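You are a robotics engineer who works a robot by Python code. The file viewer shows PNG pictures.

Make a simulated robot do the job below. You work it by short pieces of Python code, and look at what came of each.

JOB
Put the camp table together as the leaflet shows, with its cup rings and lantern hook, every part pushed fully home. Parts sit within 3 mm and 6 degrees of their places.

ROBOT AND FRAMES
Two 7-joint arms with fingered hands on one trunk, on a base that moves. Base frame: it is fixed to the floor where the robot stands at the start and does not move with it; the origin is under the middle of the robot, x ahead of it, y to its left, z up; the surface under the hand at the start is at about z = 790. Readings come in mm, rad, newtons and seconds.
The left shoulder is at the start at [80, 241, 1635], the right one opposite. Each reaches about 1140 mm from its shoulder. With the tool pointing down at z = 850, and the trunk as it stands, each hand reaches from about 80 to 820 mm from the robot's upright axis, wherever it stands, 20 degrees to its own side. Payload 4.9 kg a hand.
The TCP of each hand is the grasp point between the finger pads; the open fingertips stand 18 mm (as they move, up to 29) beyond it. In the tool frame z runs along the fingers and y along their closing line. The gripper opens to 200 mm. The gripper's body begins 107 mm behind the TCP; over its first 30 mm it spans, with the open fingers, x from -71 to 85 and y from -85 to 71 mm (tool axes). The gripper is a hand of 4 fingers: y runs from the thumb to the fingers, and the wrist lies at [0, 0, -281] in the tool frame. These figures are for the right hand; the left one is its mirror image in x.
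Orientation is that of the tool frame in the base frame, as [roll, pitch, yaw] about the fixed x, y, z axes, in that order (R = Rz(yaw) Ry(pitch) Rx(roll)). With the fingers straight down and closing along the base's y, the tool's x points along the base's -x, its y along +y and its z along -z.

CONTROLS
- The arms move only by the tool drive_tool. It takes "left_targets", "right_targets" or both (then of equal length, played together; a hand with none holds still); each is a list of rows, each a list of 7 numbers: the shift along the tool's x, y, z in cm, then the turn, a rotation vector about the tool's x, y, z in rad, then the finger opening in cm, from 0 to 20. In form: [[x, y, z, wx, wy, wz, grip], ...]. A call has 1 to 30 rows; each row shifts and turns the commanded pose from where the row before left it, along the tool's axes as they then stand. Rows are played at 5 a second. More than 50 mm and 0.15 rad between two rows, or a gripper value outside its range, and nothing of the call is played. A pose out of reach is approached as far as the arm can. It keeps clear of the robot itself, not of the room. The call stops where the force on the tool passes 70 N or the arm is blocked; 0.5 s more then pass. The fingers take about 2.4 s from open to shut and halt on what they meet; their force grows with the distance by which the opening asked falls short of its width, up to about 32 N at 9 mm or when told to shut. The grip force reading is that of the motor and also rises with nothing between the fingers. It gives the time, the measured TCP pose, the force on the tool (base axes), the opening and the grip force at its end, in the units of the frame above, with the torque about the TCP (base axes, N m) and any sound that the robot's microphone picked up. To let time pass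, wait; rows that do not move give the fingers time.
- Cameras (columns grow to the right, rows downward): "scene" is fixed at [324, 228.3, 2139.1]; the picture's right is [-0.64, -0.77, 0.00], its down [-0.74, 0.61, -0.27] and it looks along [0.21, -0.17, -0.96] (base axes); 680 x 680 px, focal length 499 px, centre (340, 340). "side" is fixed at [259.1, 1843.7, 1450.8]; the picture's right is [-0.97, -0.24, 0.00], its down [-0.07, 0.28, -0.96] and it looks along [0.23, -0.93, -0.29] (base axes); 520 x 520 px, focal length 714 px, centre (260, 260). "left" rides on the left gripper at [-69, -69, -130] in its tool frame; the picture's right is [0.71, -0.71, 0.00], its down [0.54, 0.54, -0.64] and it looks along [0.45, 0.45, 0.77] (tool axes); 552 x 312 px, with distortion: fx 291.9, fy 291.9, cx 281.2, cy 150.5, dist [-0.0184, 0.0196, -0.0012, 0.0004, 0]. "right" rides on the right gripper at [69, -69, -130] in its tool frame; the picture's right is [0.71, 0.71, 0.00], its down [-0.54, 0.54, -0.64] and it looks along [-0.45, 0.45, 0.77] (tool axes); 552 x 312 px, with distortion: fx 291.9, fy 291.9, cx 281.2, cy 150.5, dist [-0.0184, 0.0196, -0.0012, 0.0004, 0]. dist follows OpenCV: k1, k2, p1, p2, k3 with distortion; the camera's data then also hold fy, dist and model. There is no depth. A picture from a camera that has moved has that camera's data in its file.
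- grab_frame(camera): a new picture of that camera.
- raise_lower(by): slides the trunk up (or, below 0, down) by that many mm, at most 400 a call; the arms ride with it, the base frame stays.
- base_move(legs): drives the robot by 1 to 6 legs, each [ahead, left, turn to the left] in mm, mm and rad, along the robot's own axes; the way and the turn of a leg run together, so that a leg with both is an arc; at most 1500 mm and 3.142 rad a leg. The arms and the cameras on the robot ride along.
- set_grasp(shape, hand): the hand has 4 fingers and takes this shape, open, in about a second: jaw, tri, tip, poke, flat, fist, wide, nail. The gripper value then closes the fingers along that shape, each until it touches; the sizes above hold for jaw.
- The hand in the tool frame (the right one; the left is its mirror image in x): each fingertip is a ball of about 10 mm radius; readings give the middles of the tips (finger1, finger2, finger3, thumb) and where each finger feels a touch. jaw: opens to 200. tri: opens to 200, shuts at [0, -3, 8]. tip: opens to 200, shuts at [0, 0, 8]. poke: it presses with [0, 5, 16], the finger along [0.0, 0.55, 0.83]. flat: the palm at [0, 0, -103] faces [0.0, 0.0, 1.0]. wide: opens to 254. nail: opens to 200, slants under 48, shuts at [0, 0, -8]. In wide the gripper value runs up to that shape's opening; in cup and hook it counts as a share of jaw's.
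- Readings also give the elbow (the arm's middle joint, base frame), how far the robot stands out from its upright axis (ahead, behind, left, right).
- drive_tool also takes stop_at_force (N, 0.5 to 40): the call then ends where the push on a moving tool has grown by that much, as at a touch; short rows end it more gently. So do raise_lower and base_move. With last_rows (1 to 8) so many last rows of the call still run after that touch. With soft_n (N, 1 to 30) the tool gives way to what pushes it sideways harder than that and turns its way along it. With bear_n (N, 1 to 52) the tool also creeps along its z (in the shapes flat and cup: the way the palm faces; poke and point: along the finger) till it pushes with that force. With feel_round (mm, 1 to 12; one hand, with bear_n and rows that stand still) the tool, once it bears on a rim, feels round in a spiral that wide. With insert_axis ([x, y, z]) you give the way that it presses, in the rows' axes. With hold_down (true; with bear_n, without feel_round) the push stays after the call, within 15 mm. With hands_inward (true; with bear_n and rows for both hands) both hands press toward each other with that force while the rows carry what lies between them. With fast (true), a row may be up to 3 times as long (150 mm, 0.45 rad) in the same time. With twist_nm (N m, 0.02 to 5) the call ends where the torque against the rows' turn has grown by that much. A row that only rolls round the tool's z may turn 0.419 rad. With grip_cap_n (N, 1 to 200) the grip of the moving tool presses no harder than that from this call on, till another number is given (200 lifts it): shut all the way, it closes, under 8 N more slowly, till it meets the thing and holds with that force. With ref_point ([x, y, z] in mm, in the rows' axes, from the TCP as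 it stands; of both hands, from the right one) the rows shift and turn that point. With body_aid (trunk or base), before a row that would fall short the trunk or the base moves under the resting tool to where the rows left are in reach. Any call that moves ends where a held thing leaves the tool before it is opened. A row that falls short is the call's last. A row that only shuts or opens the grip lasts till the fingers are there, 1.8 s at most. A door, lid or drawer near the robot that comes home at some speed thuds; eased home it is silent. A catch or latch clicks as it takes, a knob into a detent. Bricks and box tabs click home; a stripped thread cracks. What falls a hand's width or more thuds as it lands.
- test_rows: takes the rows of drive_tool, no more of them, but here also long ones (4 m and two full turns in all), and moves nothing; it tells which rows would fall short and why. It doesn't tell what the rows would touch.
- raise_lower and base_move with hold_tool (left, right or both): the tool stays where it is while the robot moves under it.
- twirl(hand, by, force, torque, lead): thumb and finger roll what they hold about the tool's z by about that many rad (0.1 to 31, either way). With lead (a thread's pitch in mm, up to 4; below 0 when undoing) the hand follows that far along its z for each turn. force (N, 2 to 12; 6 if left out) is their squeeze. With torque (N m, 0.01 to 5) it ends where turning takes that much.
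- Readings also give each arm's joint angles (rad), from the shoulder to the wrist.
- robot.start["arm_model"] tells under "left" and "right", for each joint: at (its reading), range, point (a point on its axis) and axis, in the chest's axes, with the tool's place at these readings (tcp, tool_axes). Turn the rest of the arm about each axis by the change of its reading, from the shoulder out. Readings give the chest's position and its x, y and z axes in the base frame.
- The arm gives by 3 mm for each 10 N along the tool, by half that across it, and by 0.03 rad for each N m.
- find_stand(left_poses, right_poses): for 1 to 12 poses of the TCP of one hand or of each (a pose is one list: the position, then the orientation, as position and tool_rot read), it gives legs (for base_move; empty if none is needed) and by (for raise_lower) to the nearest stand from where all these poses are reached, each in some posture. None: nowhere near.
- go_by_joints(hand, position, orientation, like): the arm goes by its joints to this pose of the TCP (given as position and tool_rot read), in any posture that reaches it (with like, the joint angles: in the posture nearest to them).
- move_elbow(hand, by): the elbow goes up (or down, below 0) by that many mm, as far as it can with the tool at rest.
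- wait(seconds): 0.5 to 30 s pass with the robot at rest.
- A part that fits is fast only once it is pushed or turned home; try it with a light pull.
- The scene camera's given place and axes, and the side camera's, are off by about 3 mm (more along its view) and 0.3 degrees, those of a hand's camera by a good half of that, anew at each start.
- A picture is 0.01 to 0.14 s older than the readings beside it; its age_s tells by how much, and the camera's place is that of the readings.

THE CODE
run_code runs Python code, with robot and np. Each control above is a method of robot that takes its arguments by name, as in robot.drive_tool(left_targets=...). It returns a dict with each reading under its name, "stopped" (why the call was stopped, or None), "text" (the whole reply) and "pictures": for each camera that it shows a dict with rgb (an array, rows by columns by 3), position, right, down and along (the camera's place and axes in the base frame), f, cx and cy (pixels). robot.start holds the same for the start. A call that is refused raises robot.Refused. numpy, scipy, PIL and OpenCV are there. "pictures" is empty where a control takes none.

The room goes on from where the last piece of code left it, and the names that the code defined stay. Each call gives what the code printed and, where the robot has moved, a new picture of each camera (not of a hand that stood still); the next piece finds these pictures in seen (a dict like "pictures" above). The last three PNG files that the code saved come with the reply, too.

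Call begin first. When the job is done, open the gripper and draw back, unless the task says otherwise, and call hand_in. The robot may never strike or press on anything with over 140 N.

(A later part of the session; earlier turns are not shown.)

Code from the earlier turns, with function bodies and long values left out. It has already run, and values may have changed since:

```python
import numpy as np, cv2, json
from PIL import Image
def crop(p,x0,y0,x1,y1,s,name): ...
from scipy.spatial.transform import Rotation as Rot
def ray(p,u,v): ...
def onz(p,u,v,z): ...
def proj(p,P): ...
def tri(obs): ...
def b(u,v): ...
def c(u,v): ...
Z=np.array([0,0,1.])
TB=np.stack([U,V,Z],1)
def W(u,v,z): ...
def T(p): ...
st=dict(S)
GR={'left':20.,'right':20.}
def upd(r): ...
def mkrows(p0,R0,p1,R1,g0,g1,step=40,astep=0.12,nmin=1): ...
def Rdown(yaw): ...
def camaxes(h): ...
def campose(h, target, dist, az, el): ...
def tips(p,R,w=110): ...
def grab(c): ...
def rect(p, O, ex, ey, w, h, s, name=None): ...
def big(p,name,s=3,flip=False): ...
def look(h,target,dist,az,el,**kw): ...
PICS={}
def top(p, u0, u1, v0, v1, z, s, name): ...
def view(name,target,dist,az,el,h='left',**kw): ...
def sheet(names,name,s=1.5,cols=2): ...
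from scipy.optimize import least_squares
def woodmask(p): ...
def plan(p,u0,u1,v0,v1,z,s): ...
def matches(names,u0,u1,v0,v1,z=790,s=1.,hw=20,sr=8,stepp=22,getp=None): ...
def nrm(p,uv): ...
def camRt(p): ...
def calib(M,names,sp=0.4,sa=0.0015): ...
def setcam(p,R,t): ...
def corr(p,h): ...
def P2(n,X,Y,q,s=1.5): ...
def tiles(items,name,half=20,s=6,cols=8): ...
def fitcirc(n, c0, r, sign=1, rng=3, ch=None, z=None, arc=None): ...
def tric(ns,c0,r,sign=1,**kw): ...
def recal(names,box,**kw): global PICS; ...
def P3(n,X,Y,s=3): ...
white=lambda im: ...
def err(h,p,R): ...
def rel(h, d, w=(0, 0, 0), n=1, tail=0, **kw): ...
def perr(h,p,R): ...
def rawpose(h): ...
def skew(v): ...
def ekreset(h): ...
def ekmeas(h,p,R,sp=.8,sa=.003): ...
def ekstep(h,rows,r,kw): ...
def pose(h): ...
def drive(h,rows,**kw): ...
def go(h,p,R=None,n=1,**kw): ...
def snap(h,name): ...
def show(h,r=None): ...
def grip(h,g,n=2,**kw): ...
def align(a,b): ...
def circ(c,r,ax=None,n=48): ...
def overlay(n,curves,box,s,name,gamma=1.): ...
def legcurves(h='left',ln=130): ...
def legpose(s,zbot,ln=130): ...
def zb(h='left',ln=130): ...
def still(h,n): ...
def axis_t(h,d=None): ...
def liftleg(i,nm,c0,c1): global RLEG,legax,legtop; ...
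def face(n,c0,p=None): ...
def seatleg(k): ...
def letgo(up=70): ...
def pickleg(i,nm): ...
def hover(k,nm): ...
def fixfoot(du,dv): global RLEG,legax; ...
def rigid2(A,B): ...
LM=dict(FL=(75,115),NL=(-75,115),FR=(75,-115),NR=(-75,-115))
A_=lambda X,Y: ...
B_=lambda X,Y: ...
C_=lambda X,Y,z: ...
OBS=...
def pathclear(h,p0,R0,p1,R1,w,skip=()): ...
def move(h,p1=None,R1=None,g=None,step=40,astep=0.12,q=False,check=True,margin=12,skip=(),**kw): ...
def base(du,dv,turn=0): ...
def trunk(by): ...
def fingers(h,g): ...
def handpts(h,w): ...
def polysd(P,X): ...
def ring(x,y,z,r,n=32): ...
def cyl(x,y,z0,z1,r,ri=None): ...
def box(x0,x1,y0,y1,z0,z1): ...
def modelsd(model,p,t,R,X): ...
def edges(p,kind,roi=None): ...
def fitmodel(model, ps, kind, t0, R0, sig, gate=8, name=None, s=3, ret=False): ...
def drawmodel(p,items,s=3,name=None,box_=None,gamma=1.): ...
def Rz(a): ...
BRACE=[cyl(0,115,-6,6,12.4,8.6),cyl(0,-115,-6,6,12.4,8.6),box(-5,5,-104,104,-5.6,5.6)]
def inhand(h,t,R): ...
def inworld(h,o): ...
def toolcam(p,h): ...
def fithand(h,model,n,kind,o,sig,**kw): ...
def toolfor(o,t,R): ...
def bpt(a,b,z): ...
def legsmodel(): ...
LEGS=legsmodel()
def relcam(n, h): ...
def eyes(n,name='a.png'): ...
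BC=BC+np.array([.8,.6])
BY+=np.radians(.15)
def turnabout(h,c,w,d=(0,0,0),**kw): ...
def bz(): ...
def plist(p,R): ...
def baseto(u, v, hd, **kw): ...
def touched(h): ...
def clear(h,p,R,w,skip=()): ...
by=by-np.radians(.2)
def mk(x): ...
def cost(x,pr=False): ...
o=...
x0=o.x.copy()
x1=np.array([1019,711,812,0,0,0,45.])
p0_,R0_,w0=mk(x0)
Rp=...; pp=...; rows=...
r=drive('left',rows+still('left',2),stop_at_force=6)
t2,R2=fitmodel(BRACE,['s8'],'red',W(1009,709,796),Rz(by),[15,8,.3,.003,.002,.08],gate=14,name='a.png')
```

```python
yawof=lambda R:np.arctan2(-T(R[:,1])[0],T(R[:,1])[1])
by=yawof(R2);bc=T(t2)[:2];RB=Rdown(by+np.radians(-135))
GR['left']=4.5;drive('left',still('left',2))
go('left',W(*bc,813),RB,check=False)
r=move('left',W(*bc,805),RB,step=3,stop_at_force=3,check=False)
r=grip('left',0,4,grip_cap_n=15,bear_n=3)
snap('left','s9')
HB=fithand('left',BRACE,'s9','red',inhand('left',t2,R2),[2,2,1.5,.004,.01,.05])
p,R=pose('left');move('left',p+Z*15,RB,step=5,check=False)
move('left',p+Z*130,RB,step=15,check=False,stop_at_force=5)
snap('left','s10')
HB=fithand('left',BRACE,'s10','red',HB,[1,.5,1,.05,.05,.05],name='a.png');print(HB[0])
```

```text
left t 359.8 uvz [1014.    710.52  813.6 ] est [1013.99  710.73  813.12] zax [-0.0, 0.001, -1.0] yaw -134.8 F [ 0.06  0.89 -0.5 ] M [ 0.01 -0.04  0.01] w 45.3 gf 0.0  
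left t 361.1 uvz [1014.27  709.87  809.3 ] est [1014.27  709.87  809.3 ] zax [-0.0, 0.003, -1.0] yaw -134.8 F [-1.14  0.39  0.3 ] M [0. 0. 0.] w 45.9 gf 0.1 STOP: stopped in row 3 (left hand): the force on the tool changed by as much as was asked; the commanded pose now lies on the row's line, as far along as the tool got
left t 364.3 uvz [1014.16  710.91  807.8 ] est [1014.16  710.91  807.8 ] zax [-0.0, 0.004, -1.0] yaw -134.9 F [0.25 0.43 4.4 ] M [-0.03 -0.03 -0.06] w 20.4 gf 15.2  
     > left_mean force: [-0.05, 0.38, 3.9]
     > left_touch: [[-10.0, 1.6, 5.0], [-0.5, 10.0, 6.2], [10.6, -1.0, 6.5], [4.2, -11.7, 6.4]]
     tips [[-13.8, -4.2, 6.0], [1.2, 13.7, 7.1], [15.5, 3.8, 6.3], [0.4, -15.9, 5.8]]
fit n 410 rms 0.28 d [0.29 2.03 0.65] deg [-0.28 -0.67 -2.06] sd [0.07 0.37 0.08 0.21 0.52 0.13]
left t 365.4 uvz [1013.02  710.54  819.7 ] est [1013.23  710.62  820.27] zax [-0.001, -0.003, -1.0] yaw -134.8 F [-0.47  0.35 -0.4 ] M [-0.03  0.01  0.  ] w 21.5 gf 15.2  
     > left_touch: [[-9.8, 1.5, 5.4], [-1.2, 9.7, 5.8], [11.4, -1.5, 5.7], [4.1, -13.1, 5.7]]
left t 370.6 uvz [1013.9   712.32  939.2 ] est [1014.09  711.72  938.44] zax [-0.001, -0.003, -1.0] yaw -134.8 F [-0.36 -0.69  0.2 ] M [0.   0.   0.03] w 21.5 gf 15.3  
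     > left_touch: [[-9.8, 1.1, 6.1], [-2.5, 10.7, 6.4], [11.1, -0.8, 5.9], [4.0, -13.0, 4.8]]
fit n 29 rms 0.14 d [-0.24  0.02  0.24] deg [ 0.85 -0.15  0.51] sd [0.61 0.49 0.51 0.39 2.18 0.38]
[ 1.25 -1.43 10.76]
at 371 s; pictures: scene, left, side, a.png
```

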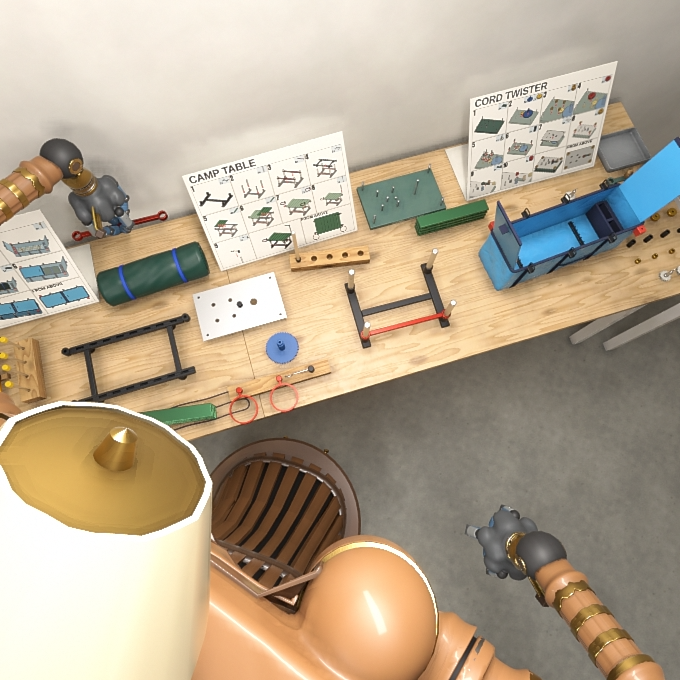

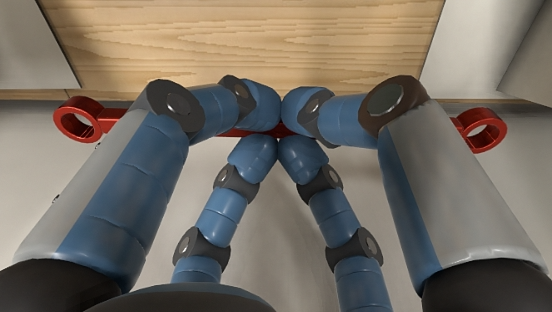

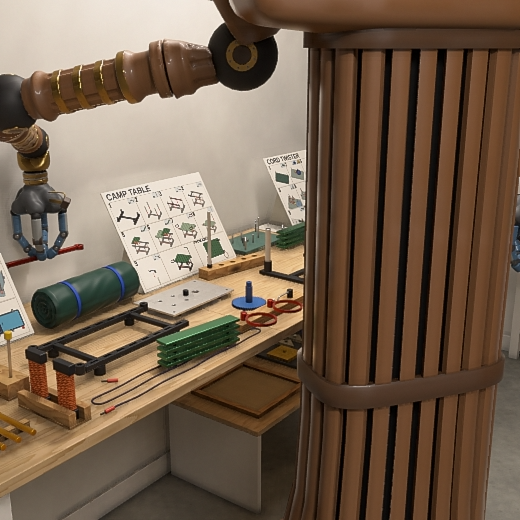

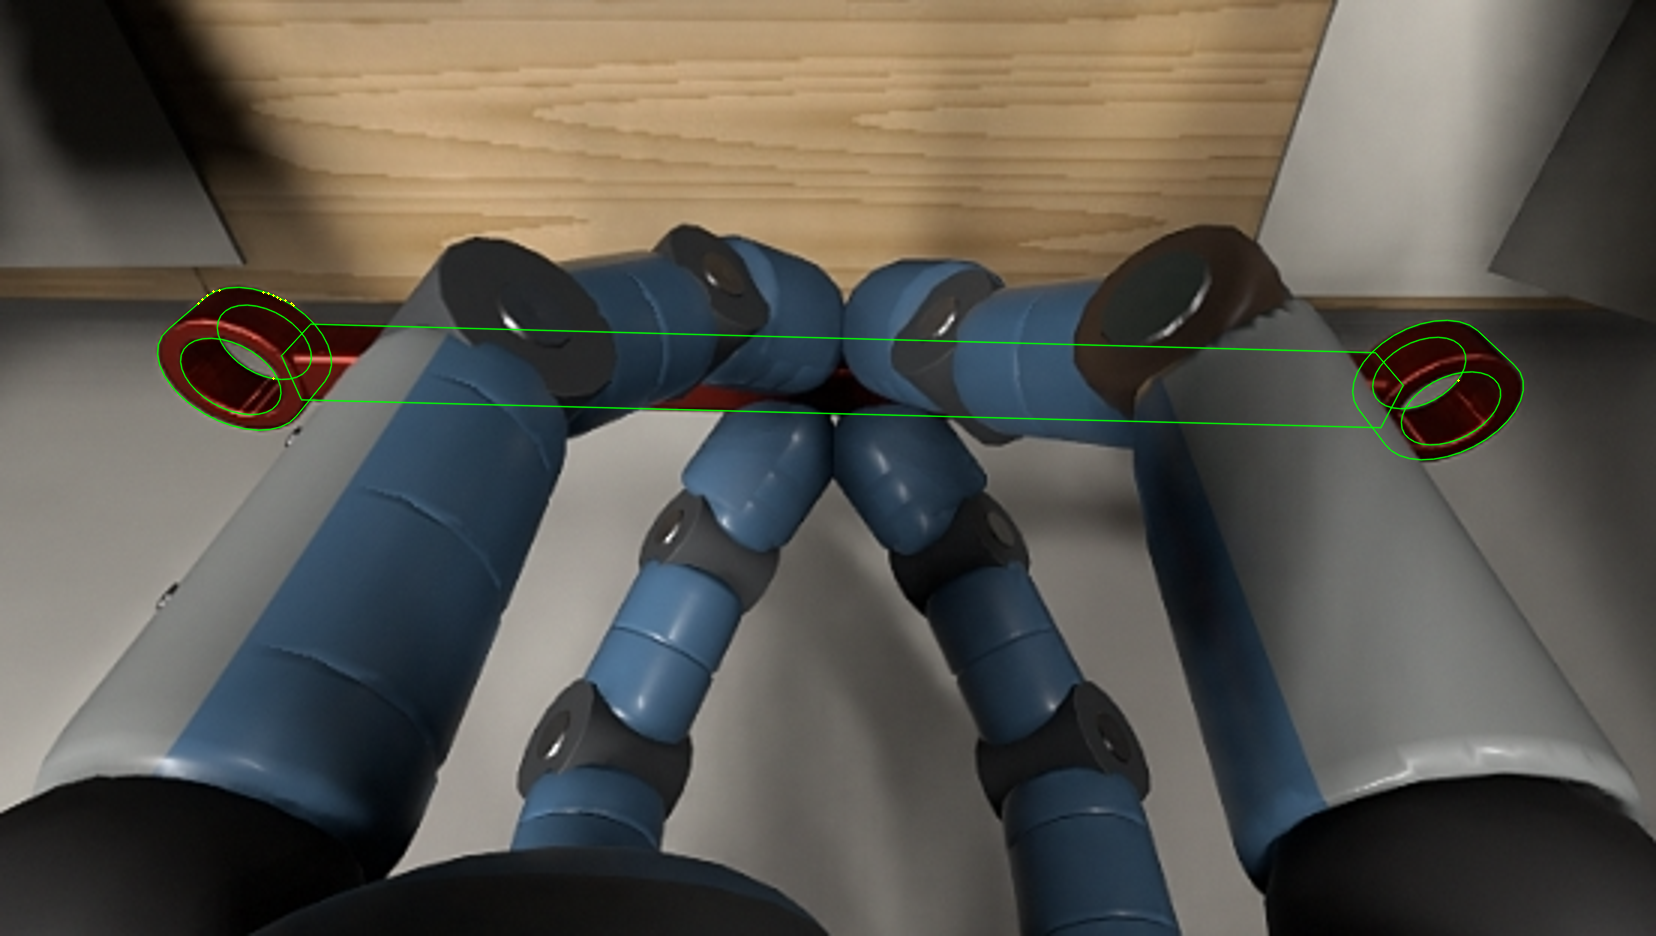

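```python
move('left',W(930,700,965),RB,step=20,margin=5,q=True)
move('left',W(760,640,1000),RB,step=25,q=True)
trunk(100)
x,y,hd=st['robot x, y, heading']
baseto(*T([x,y,0])[:2],0);show('left')
baseto(40,-120,0);show('left')
move('left',W(600,150,1050),Rdown(np.radians(-135)),step=25)
snap('left','s11')
HB=fithand('left',BRACE,'s11','red',HB,[1,.5,1,.05,.05,.05]);print(HB[0])
go('left',*toolfor(HB,bpt(75,0,985),Rz(BY)),step=20)
snap('left','s12')
HB=fithand('left',BRACE,'s12','red',HB,[1,.5,1,.05,.05,.05])
drawmodel(relcam('s12','left'),[(BRACE,*inworld('left',HB)),(LEGS,bpt(0,0,0),Rz(BY))],3,'a.png');
```

```text
trunk [351.7, 497.4, 1529.0] None
base uv [130.53 600.09] -0.2864788975654119 None
left t 379.0 uvz [ 628.37  985.55 1100.6 ] est [ 628.37  985.55 1100.6 ] zax [-0.003, -0.0, -1.0] yaw -100.8 F [-0.1 -0.8  0.1] M [ 0.02  0.01 -0.01] w 20.9 gf 15.2  
     > left_touch: [[-10.1, 1.6, 5.8], [-1.7, 10.6, 5.8], [10.6, -0.8, 5.5], [3.7, -12.0, 5.9]]
base uv [  40.15 -127.91] -0.05729577951308237 None
left t 383.9 uvz [ 531.69  265.87 1100.8 ] est [ 531.69  265.87 1100.8 ] zax [-0.002, -0.001, -1.0] yaw -100.1 F [0.  0.  0.1] M [ 0.01 -0.02 -0.03] w 20.9 gf 15.0  
     > left_touch: [[-10.1, 1.7, 5.7], [-2.2, 10.9, 5.9], [11.6, -2.0, 6.1], [4.7, -12.3, 5.9]]
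left t 386.3 uvz [ 599.    149.74 1049.7 ] est [ 599.29  149.79 1049.77] zax [-0.002, -0.0, -1.0] yaw -135.1 F [-0.61 -0.36 -0.5 ] M [-0.01 -0.01  0.  ] w 20.9 gf 15.2  
     > left_touch: [[-9.8, 2.5, 5.9], [-2.1, 10.6, 6.6], [10.6, -1.1, 6.3], [4.1, -11.7, 6.2]]
fit n 236 rms 0.20 d [ 0.48  0.27 -0.05] deg [-0.03  0.99 -0.41] sd [0.48 0.43 0.39 0.27 0.74 0.28]
[ 1.78 -1.27 10.8 ]
left t 389.1 uvz [695.98  41.69 997.  ] est [695.81  41.31 996.19] zax [0.002, -0.007, -1.0] yaw -134.8 F [ 1.64 -0.29 -0.1 ] M [0.03 0.   0.06] w 21.6 gf 15.4  
     > left_touch: [[-10.1, 1.6, 6.1], [-1.6, 11.2, 6.8], [11.2, -1.1, 5.7], [4.6, -12.3, 5.1]]
fit n 255 rms 0.17 d [ 0.   -1.45 -0.28] deg [ 0.96 -0.69  0.52] sd [0.09 0.62 0.14 0.37 0.75 0.23]
at 389 s; pictures: scene, right, left, side, a.png
```

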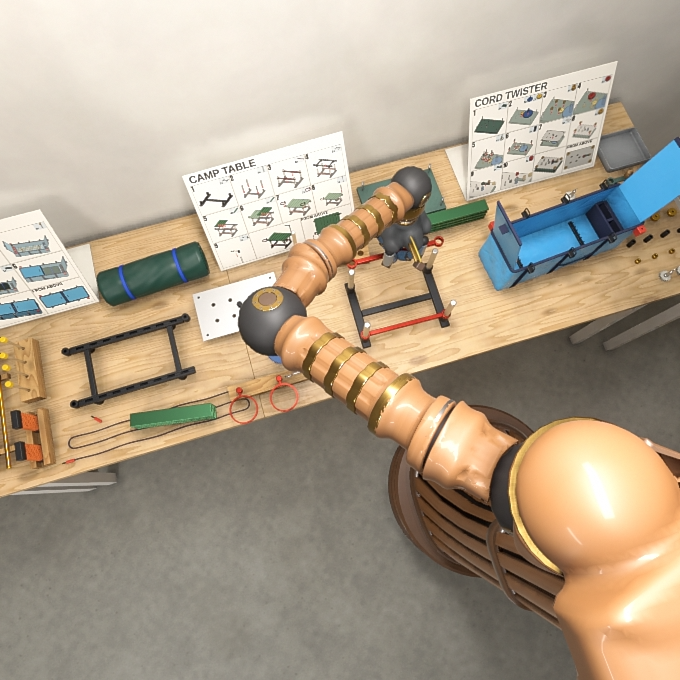

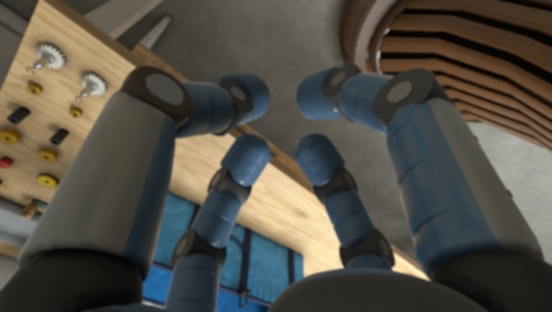

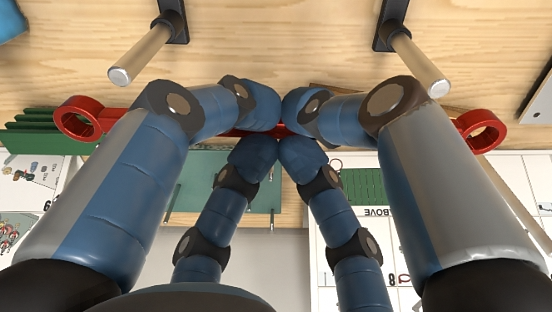

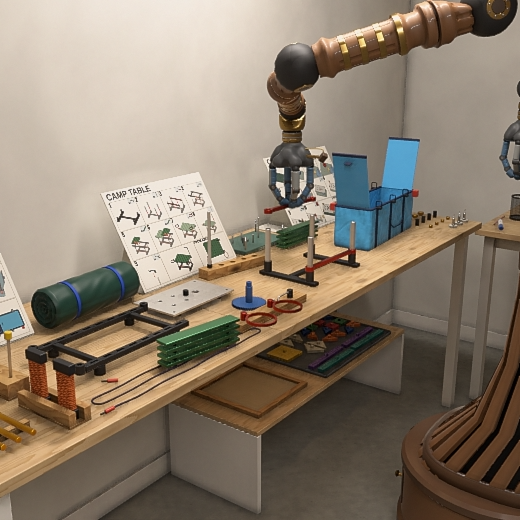

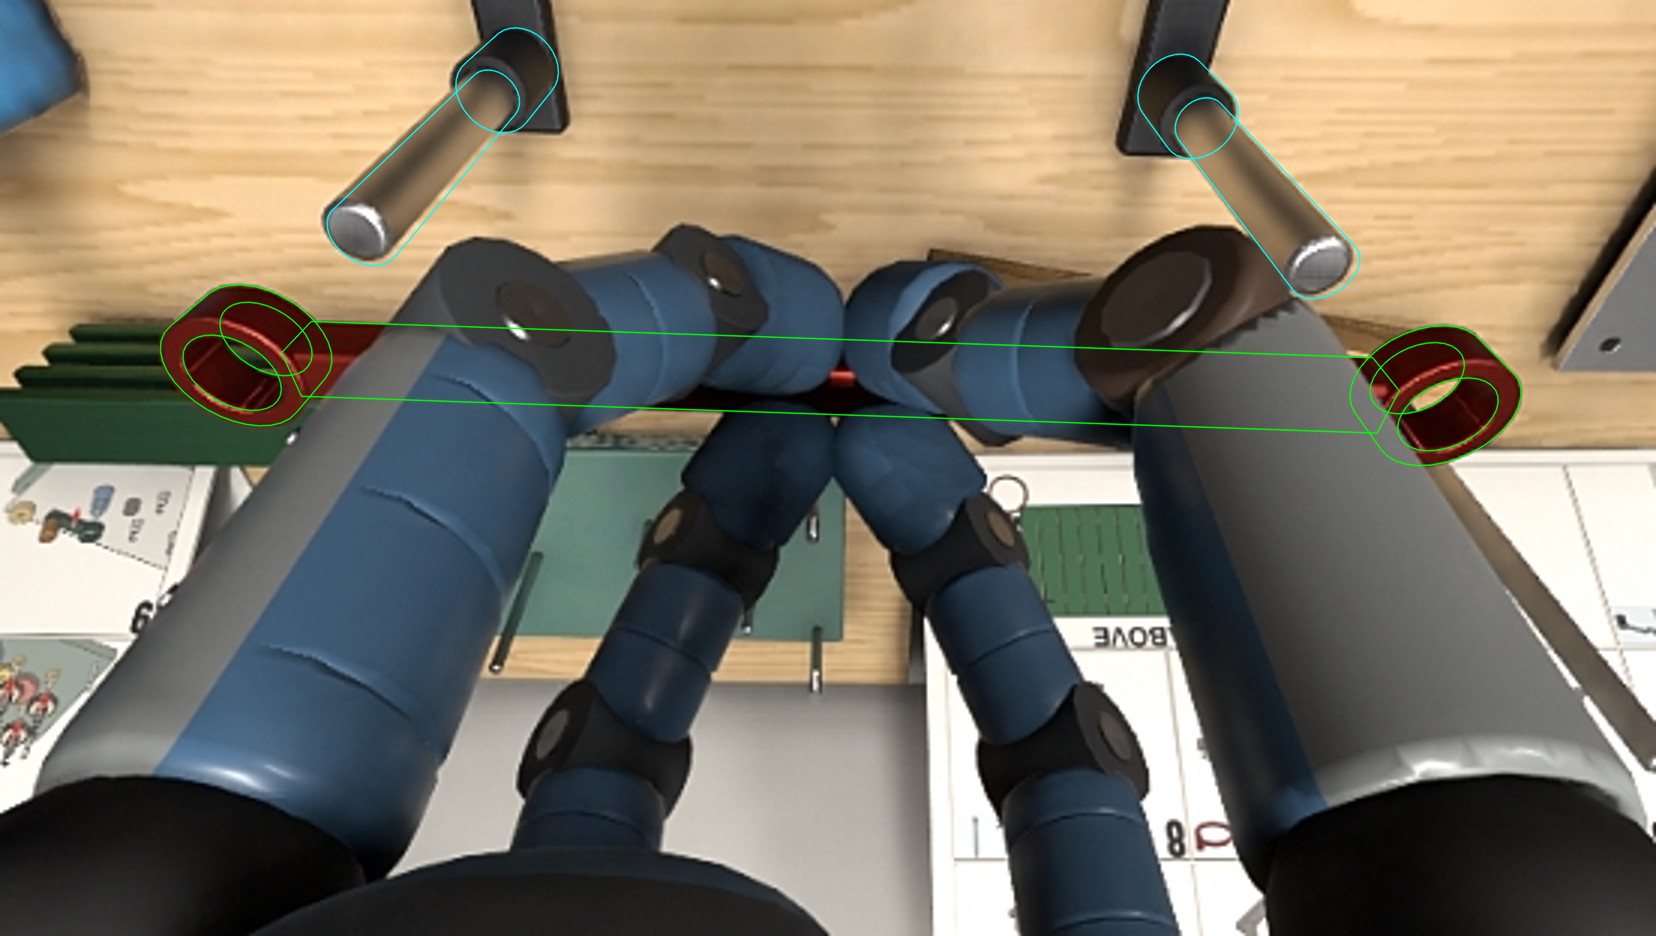

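```python
ANYBG=False
def edges(p,kind,roi=None):
    from scipy.ndimage import map_coordinates as mc
    a=cv2.resize(np.asarray(p['rgb']).astype(np.float32),None,fx=4,fy=4,interpolation=cv2.INTER_CUBIC).clip(0,255)
    r,g,b_=a[...,0],a[...,1],a[...,2]
    wood=(r>70)&(r-b_>.2*r)&(g>.66*r)&(g<.95*r)
    if kind=='red': m=(g<.5*r)&(b_<.5*r)&(r>30);val=g
    if kind=='green': m=(g>1.12*r)&(g>1.1*b_)&(g>20);val=r
    if kind=='dark': m=(a.max(2)<105)&(r-b_<14)&(b_-r<16);val=r
    m=cv2.morphologyEx(m.astype(np.uint8),cv2.MORPH_OPEN,np.ones((5,5),np.uint8))
    sm=cv2.GaussianBlur(m.astype(np.float32),(0,0),3);gy,gx=np.gradient(sm)
    cs,_=cv2.findContours(m,cv2.RETR_LIST,cv2.CHAIN_APPROX_NONE)
    if not cs: return np.zeros((0,4))
    C=np.vstack([c_[::3,0] for c_ in cs]).astype(float);n=-np.stack([gx[C[:,1].astype(int),C[:,0].astype(int)],gy[C[:,1].astype(int),C[:,0].astype(int)]],1);n/=np.linalg.norm(n,axis=1)[:,None]+1e-9
    ts=np.arange(-8,10.);Q=C[:,None]+ts[None,:,None]*n[:,None]
    prof=mc(val,[Q[...,1],Q[...,0]],order=1);o=C+10*n
    ok=(prof[:,-1]-prof[:,0]>25)
    if not ANYBG: ok&=(mc(wood.astype(np.float32),[o[:,1],o[:,0]],order=1)>.9)
    dp=np.diff(prof,axis=1).clip(0)**2;off=(dp*(ts[:-1]+.5)).sum(1)/(dp.sum(1)+1e-9)
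    return np.c_[((C+off[:,None]*n)[ok]+.5)/4-.5,n[ok]]
def fitmodel(model,ps,kind,t0,R0,sig,gate=8,name=None,s=3,anybg=False):
    global ANYBG;ANYBG=anybg
    ps=[PICS[p] if isinstance(p,str) else p for p in ps];sig=np.array(sig,float)
    E=[edges(p,kind) for p in ps];x=np.zeros(6)
    f=lambda x:(t0+R0@(x[:3]*sig[:3]),R0@Rot.from_rotvec(x[3:]*sig[3:]).as_matrix())
    def sel(p,e,g_):
        if not len(e): return e[:,:2]
        d=modelsd(model,p,*f(x),e[:,:2]);d2=modelsd(model,p,*f(x),e[:,:2]+.5*e[:,2:])
        return e[(abs(d)<g_)&((d2-d)>.4),:2]
    for g_ in(gate,gate/2,2,1.5):
        XS=[sel(p,e,g_) for p,e in zip(ps,E)]
        o=least_squares(lambda x:np.r_[np.concatenate([modelsd(model,p,*f(x),X) for p,X in zip(ps,XS) if len(X)])/1.2,x],x,loss='soft_l1',f_scale=.6);x=o.x
    t,R=f(x);n=sum(map(len,XS))
    print('fit n',n,'rms %.2f'%(np.sqrt(np.mean(o.fun[:n]**2))*1.2),'d',x[:3]*sig[:3],'deg',np.degrees(x[3:]*sig[3:]),'sd',np.sqrt(np.diag(np.linalg.pinv(o.jac.T@o.jac)))*sig*[1,1,1,57,57,57])
    if name:
        ims=[]
        for p,X in zip(ps,XS):
            im=drawmodel(p,[(model,t,R)],s)
            for q in X[::2]: cv2.circle(im,tuple(np.round((q+.5)*s-.5).astype(int)),1,(255,255,0),-1)
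            ims.append(im)
        Image.fromarray(np.vstack(ims)).save(name)
    return t,R
def desc(o):
    Rn=Rdown(np.radians(-135));t=T(Rn@o[0]);w=Rot.from_matrix(TB.T@Rn@o[1]).as_rotvec();return t,np.degrees(w)
for n in('s9','s10','s11','s12'):
    o=fithand('left',BRACE,n,'red',HB,[2,2,2,.05,.05,.05],anybg=True,gate=4);print(n,*desc(o))
PICS['s12r']=relcam('s12','left')
for k in('FL','FR'):
    c_=T(bpt(*LM[k],934));print(k,c_,fitcirc('s12r',c_,6.6,-1,ch=white,rng=2.5))
tiles([('s12r',T(bpt(*LM[k],934))) for k in('FL','FR')],'a.png',cols=2,s=12)
```

```text
fit n 462 rms 0.28 d [-0.23  1.08  0.1 ] deg [-1.72 -0.51 -0.58] sd [0.07 0.35 0.07 0.19 0.49 0.12]
s9 [  0.11   1.79 -10.96] [-0.45 -1.07 -2.  ]
fit n 406 rms 0.32 d [-0.23  0.68  0.08] deg [-0.66 -0.33  0.03] sd [0.08 0.39 0.08 0.21 0.56 0.13]
s10 [  0.1   1.4 -11. ] [ 0.61 -0.91 -1.38]
fit n 407 rms 0.28 d [-0.01  0.41  0.04] deg [-0.49 -0.27 -0.12] sd [0.08 0.37 0.07 0.2  0.49 0.13]
s11 [  0.31   1.12 -11.04] [ 0.79 -0.85 -1.52]
fit n 392 rms 0.32 d [0.03 0.28 0.02] deg [-0.16 -0.3  -0.08] sd [0.08 0.38 0.08 0.21 0.52 0.14]
s12 [  0.35   0.99 -11.06] [ 1.11 -0.88 -1.49]
FL [699.62 158.2  934.  ] (array([698.4 , 156.36, 934.  ]), np.float64(6.5418057265974285), np.float64(1.8395415544509888))
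FR [692.43 -71.69 934.  ] (array([691.06, -72.43, 934.  ]), np.float64(6.517725309623194), np.float64(1.861803650856018))
at 389 s; pictures: a.png
```

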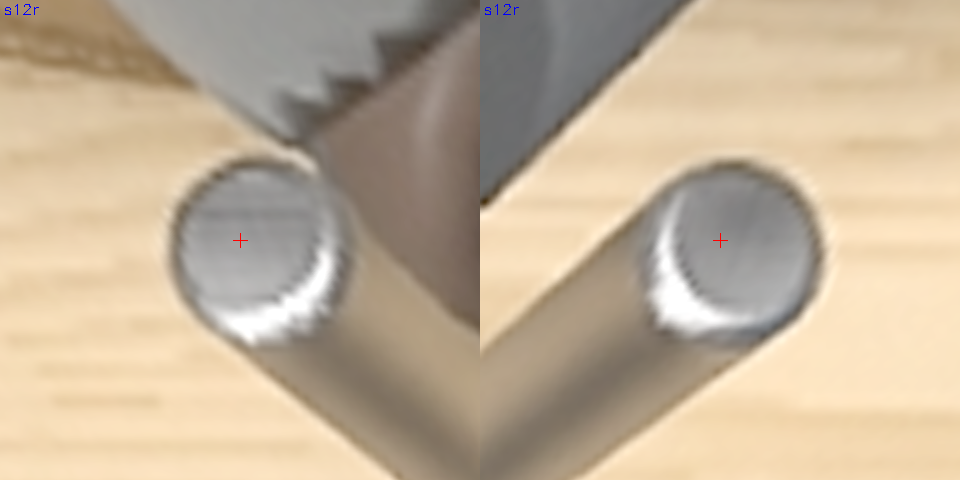

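```python
BC=BC+np.array([-.4,-1.5])
o=(HB[0]+HB[1]@np.array([0,.8,0]),HB[1])
HB=fithand('left',BRACE,'s12','red',o,[1,.2,1,.05,.02,.05],anybg=True,gate=4);print(*desc(HB))
go('left',*toolfor(HB,bpt(75,0,958),Rz(BY)),step=10)
go('left',*toolfor(HB,bpt(75,0,944),Rz(BY)),step=6)
snap('left','s13');eyes('s13','b.png')
r=move('left',*toolfor(HB,bpt(75,0,937),Rz(BY)),step=2,stop_at_force=3)
snap('left','s14');eyes('s14')
```

```text
fit n 392 rms 0.33 d [ 0.02 -0.15  0.03] deg [-0.36 -0.29 -0.21] sd [0.07 0.28 0.08 0.16 0.49 0.1 ]
[  0.35   1.36 -11.05] [ 0.92 -0.87 -1.61]
left t 390.9 uvz [695.58  41.09 968.9 ] est [695.47  40.64 969.08] zax [-0.015, -0.017, -1.0] yaw -135.2 F [ 0.25 -0.87 -0.1 ] M [-0.02 -0.01 -0.02] w 21.4 gf 15.0  
     > left_touch: [[-9.2, 2.2, 6.6], [-2.7, 11.4, 5.9], [11.0, -0.7, 6.7], [4.1, -11.4, 4.1]]
left t 392.0 uvz [696.84  41.18 955.3 ] est [695.68  40.65 955.13] zax [-0.016, -0.016, -1.0] yaw -135.2 F [-0.58  0.08 -0.4 ] M [-0.01 -0.02 -0.02] w 21.4 gf 15.1  
     > left_touch: [[-9.4, 2.3, 5.5], [-1.6, 10.9, 5.3], [11.3, -0.4, 6.3], [4.1, -12.6, 4.9]]
left t 393.3 uvz [696.7   41.01 948.6 ] est [695.62  40.62 948.16] zax [-0.016, -0.016, -1.0] yaw -135.2 F [ 0.14  0.71 -1.4 ] M [-0.02 -0.02 -0.02] w 22.0 gf 14.9  
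     > left_touch: [[-10.1, 1.2, 4.6], [-2.2, 10.6, 5.9], [10.6, -1.0, 5.1], [4.1, -12.0, 4.2]]
at 393 s; pictures: scene, left, side, b.png, a.png
```

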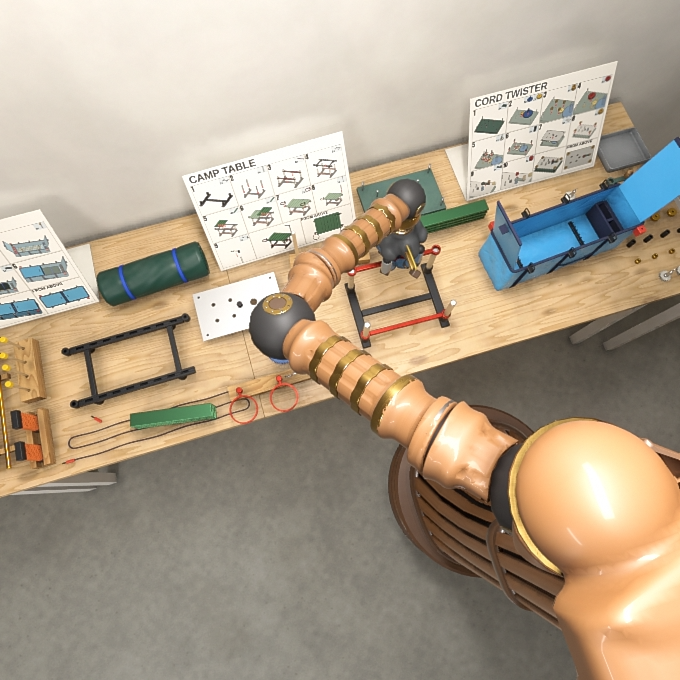

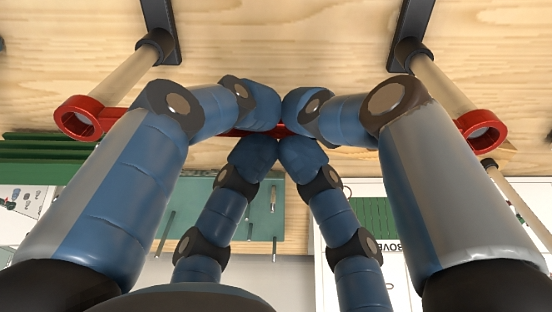

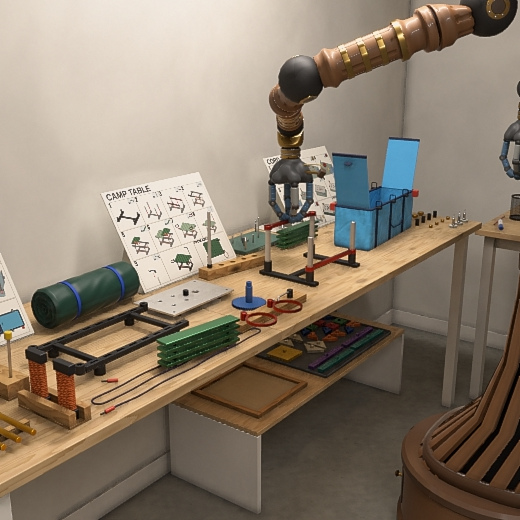

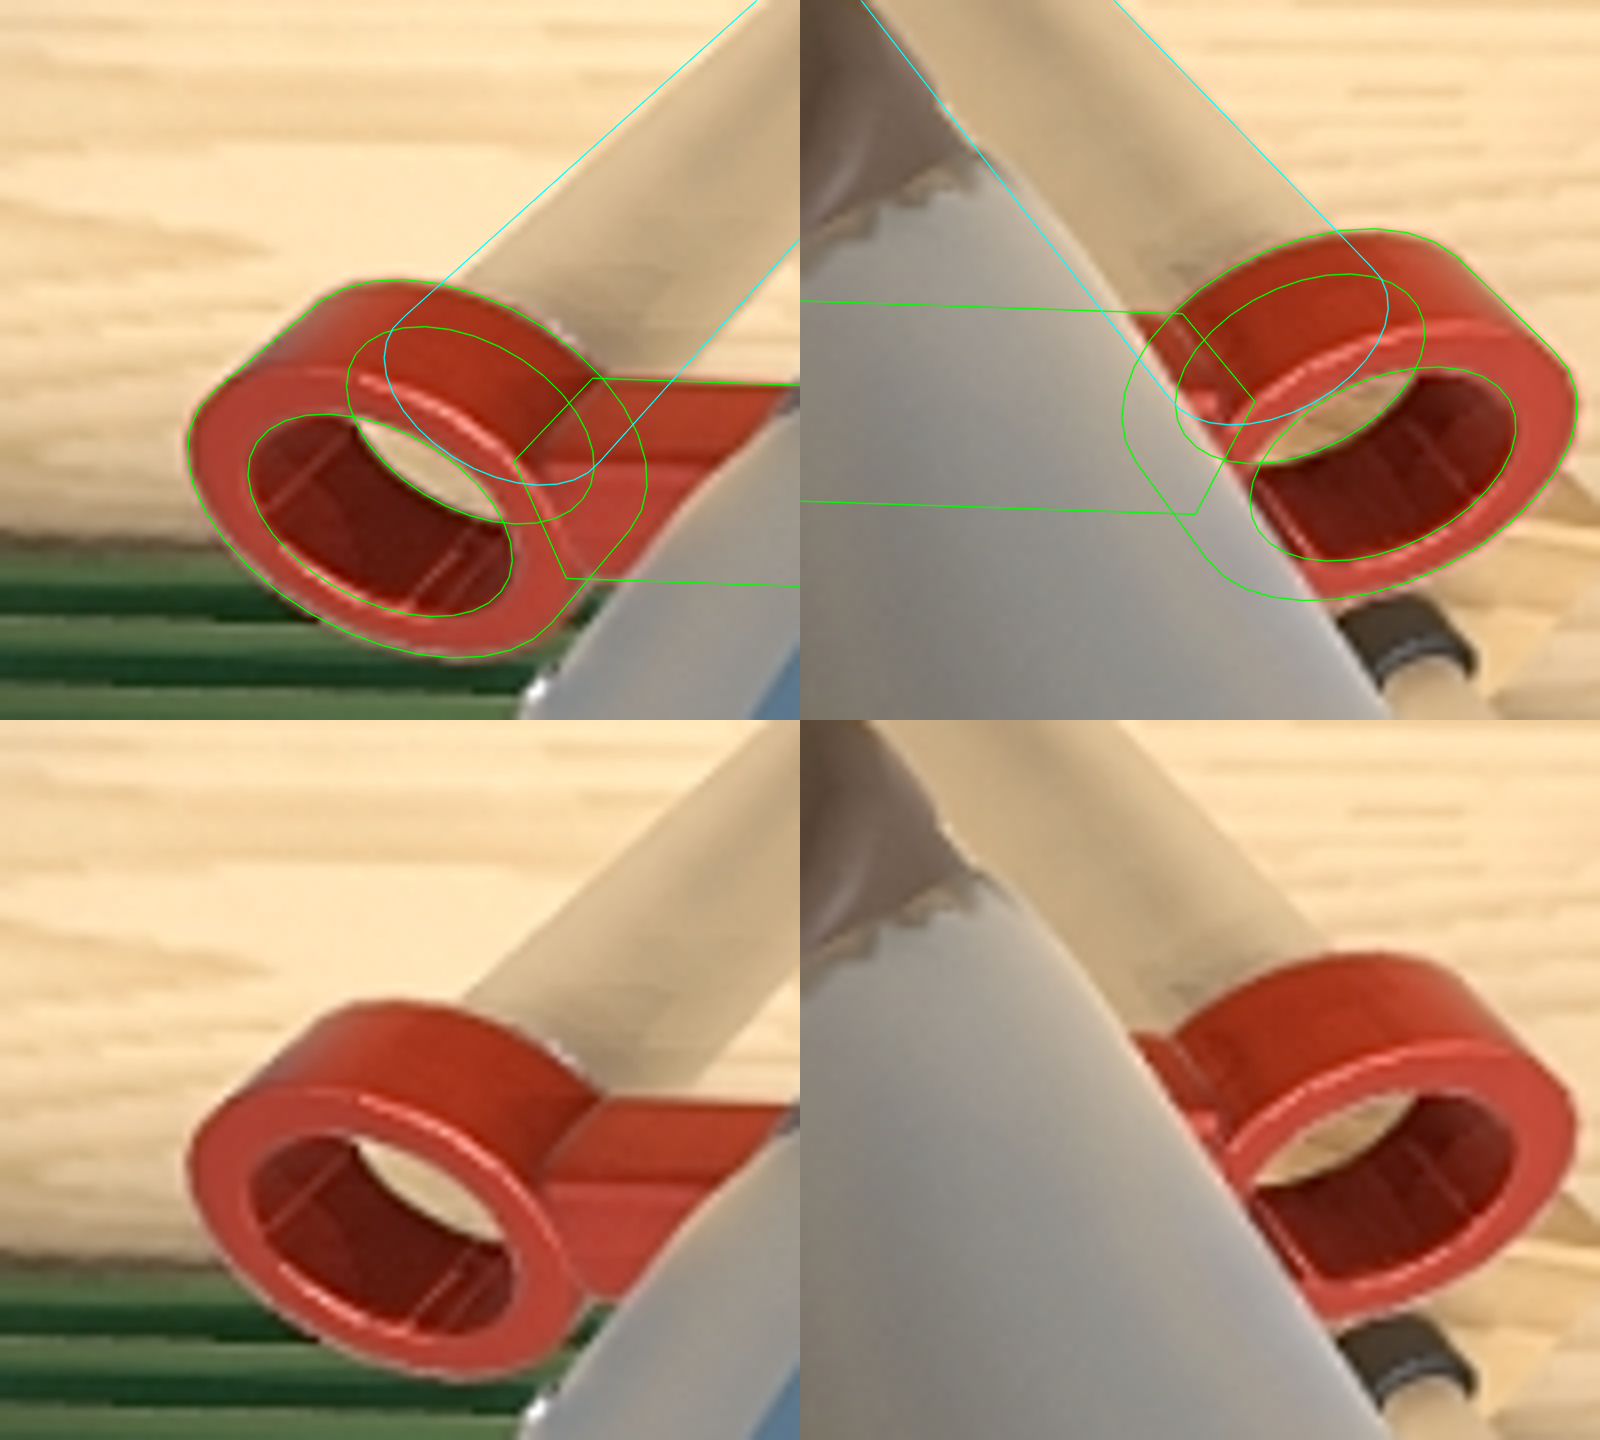

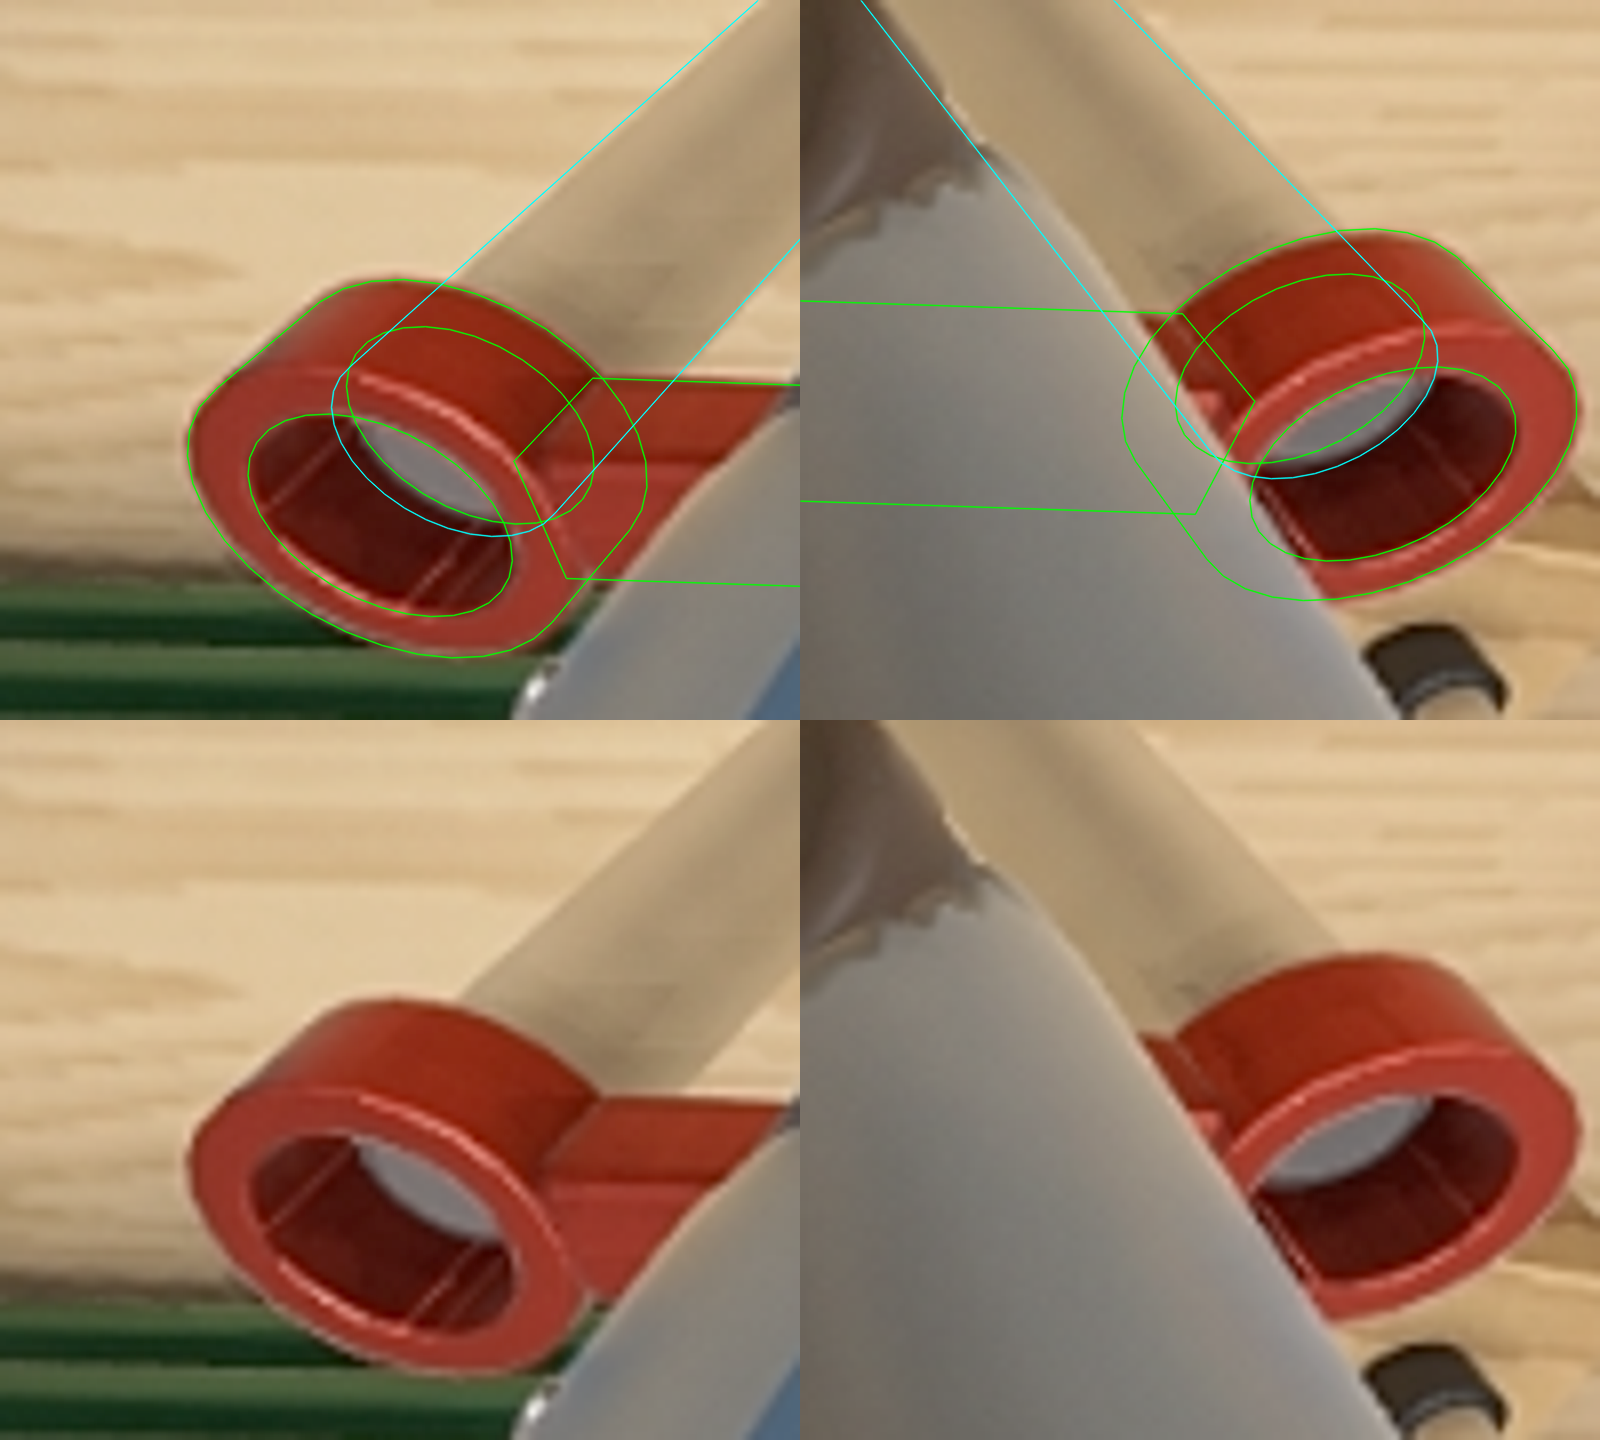

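```python
r=rel('left',(0.3,0.3,-16),n=4,stop_at_force=6);print(bz(),r['stopped'])
if not r['stopped']:
    r=rel('left',(0,0,-70),n=14,stop_at_force=6);print(bz(),r['stopped'])
if not r['stopped']:
    r=rel('left',(0,0,-17),n=6,stop_at_force=8);show('left');print(bz())
if bz()[2]<844:
    r=rel('left',(0,0,-9),n=5,stop_at_force=16);show('left');print(bz())
    snap('left','s15');eyes('s15')
    grip('left',4.2,2)
    p,R=pose('left');move('left',p+Z*170,R,step=25)
```

```text
[695.76  42.22 921.52] None
[695.72  41.01 851.52] None
left t 399.7 uvz [695.7   40.81 852.6 ] est [695.7   40.81 852.6 ] zax [-0.015, -0.02, -1.0] yaw -135.2 F [0.59 0.14 2.6 ] M [-0.   -0.04 -0.02] w 22.0 gf 14.9 STOP: stopped in row 6 (left hand): the force on the tool changed by as much as was asked; the commanded pose now lies on the row's line, as far along as the tool got
     > left_touch: [[-9.6, 1.7, 6.2], [-1.9, 11.0, 7.6], [11.1, -2.4, 7.2], [3.2, -12.5, 5.5]]
[695.89  41.93 841.52]
left t 401.2 uvz [695.68  40.59 852.4 ] est [695.68  40.59 852.4 ] zax [-0.013, -0.018, -1.0] yaw -135.2 F [0.46 0.19 4.2 ] M [ 0.   -0.03 -0.02] w 21.7 gf 14.9 STOP: stopped in row 5 (left hand): the force on the tool changed by as much as was asked; the commanded pose now lies on the row's line, as far along as the tool got
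     > left_touch: [[-11.0, 0.3, 5.3], [-1.5, 11.4, 7.7], [10.6, -1.8, 7.6], [4.4, -12.9, 5.6]]
[695.92  41.75 841.33]
left t 403.0 uvz [696.36  40.   851.5 ] est [696.23  40.12 851.68] zax [-0.013, -0.019, -1.0] yaw -135.1 F [ 0.56 -0.31  0.1 ] M [-0.04 -0.01  0.01] w 43.7 gf 0.1  
     > left_mean force: [-0.21, 0.28, 0.39]
     tips [[-31.2, 0.3, 7.5], [-0.1, 31.6, 7.3], [30.8, 0.4, 7.9], [-0.1, -30.4, 8.0]]
left t 404.9 uvz [ 697.6    39.11 1021.  ] est [ 696.87   39.58 1021.36] zax [-0.013, -0.018, -1.0] yaw -135.1 F [-0.01  0.54  0.2 ] M [ 0.02 -0.    0.  ] w 43.6 gf 0.2
at 405 s; pictures: scene, left, side, a.png
```

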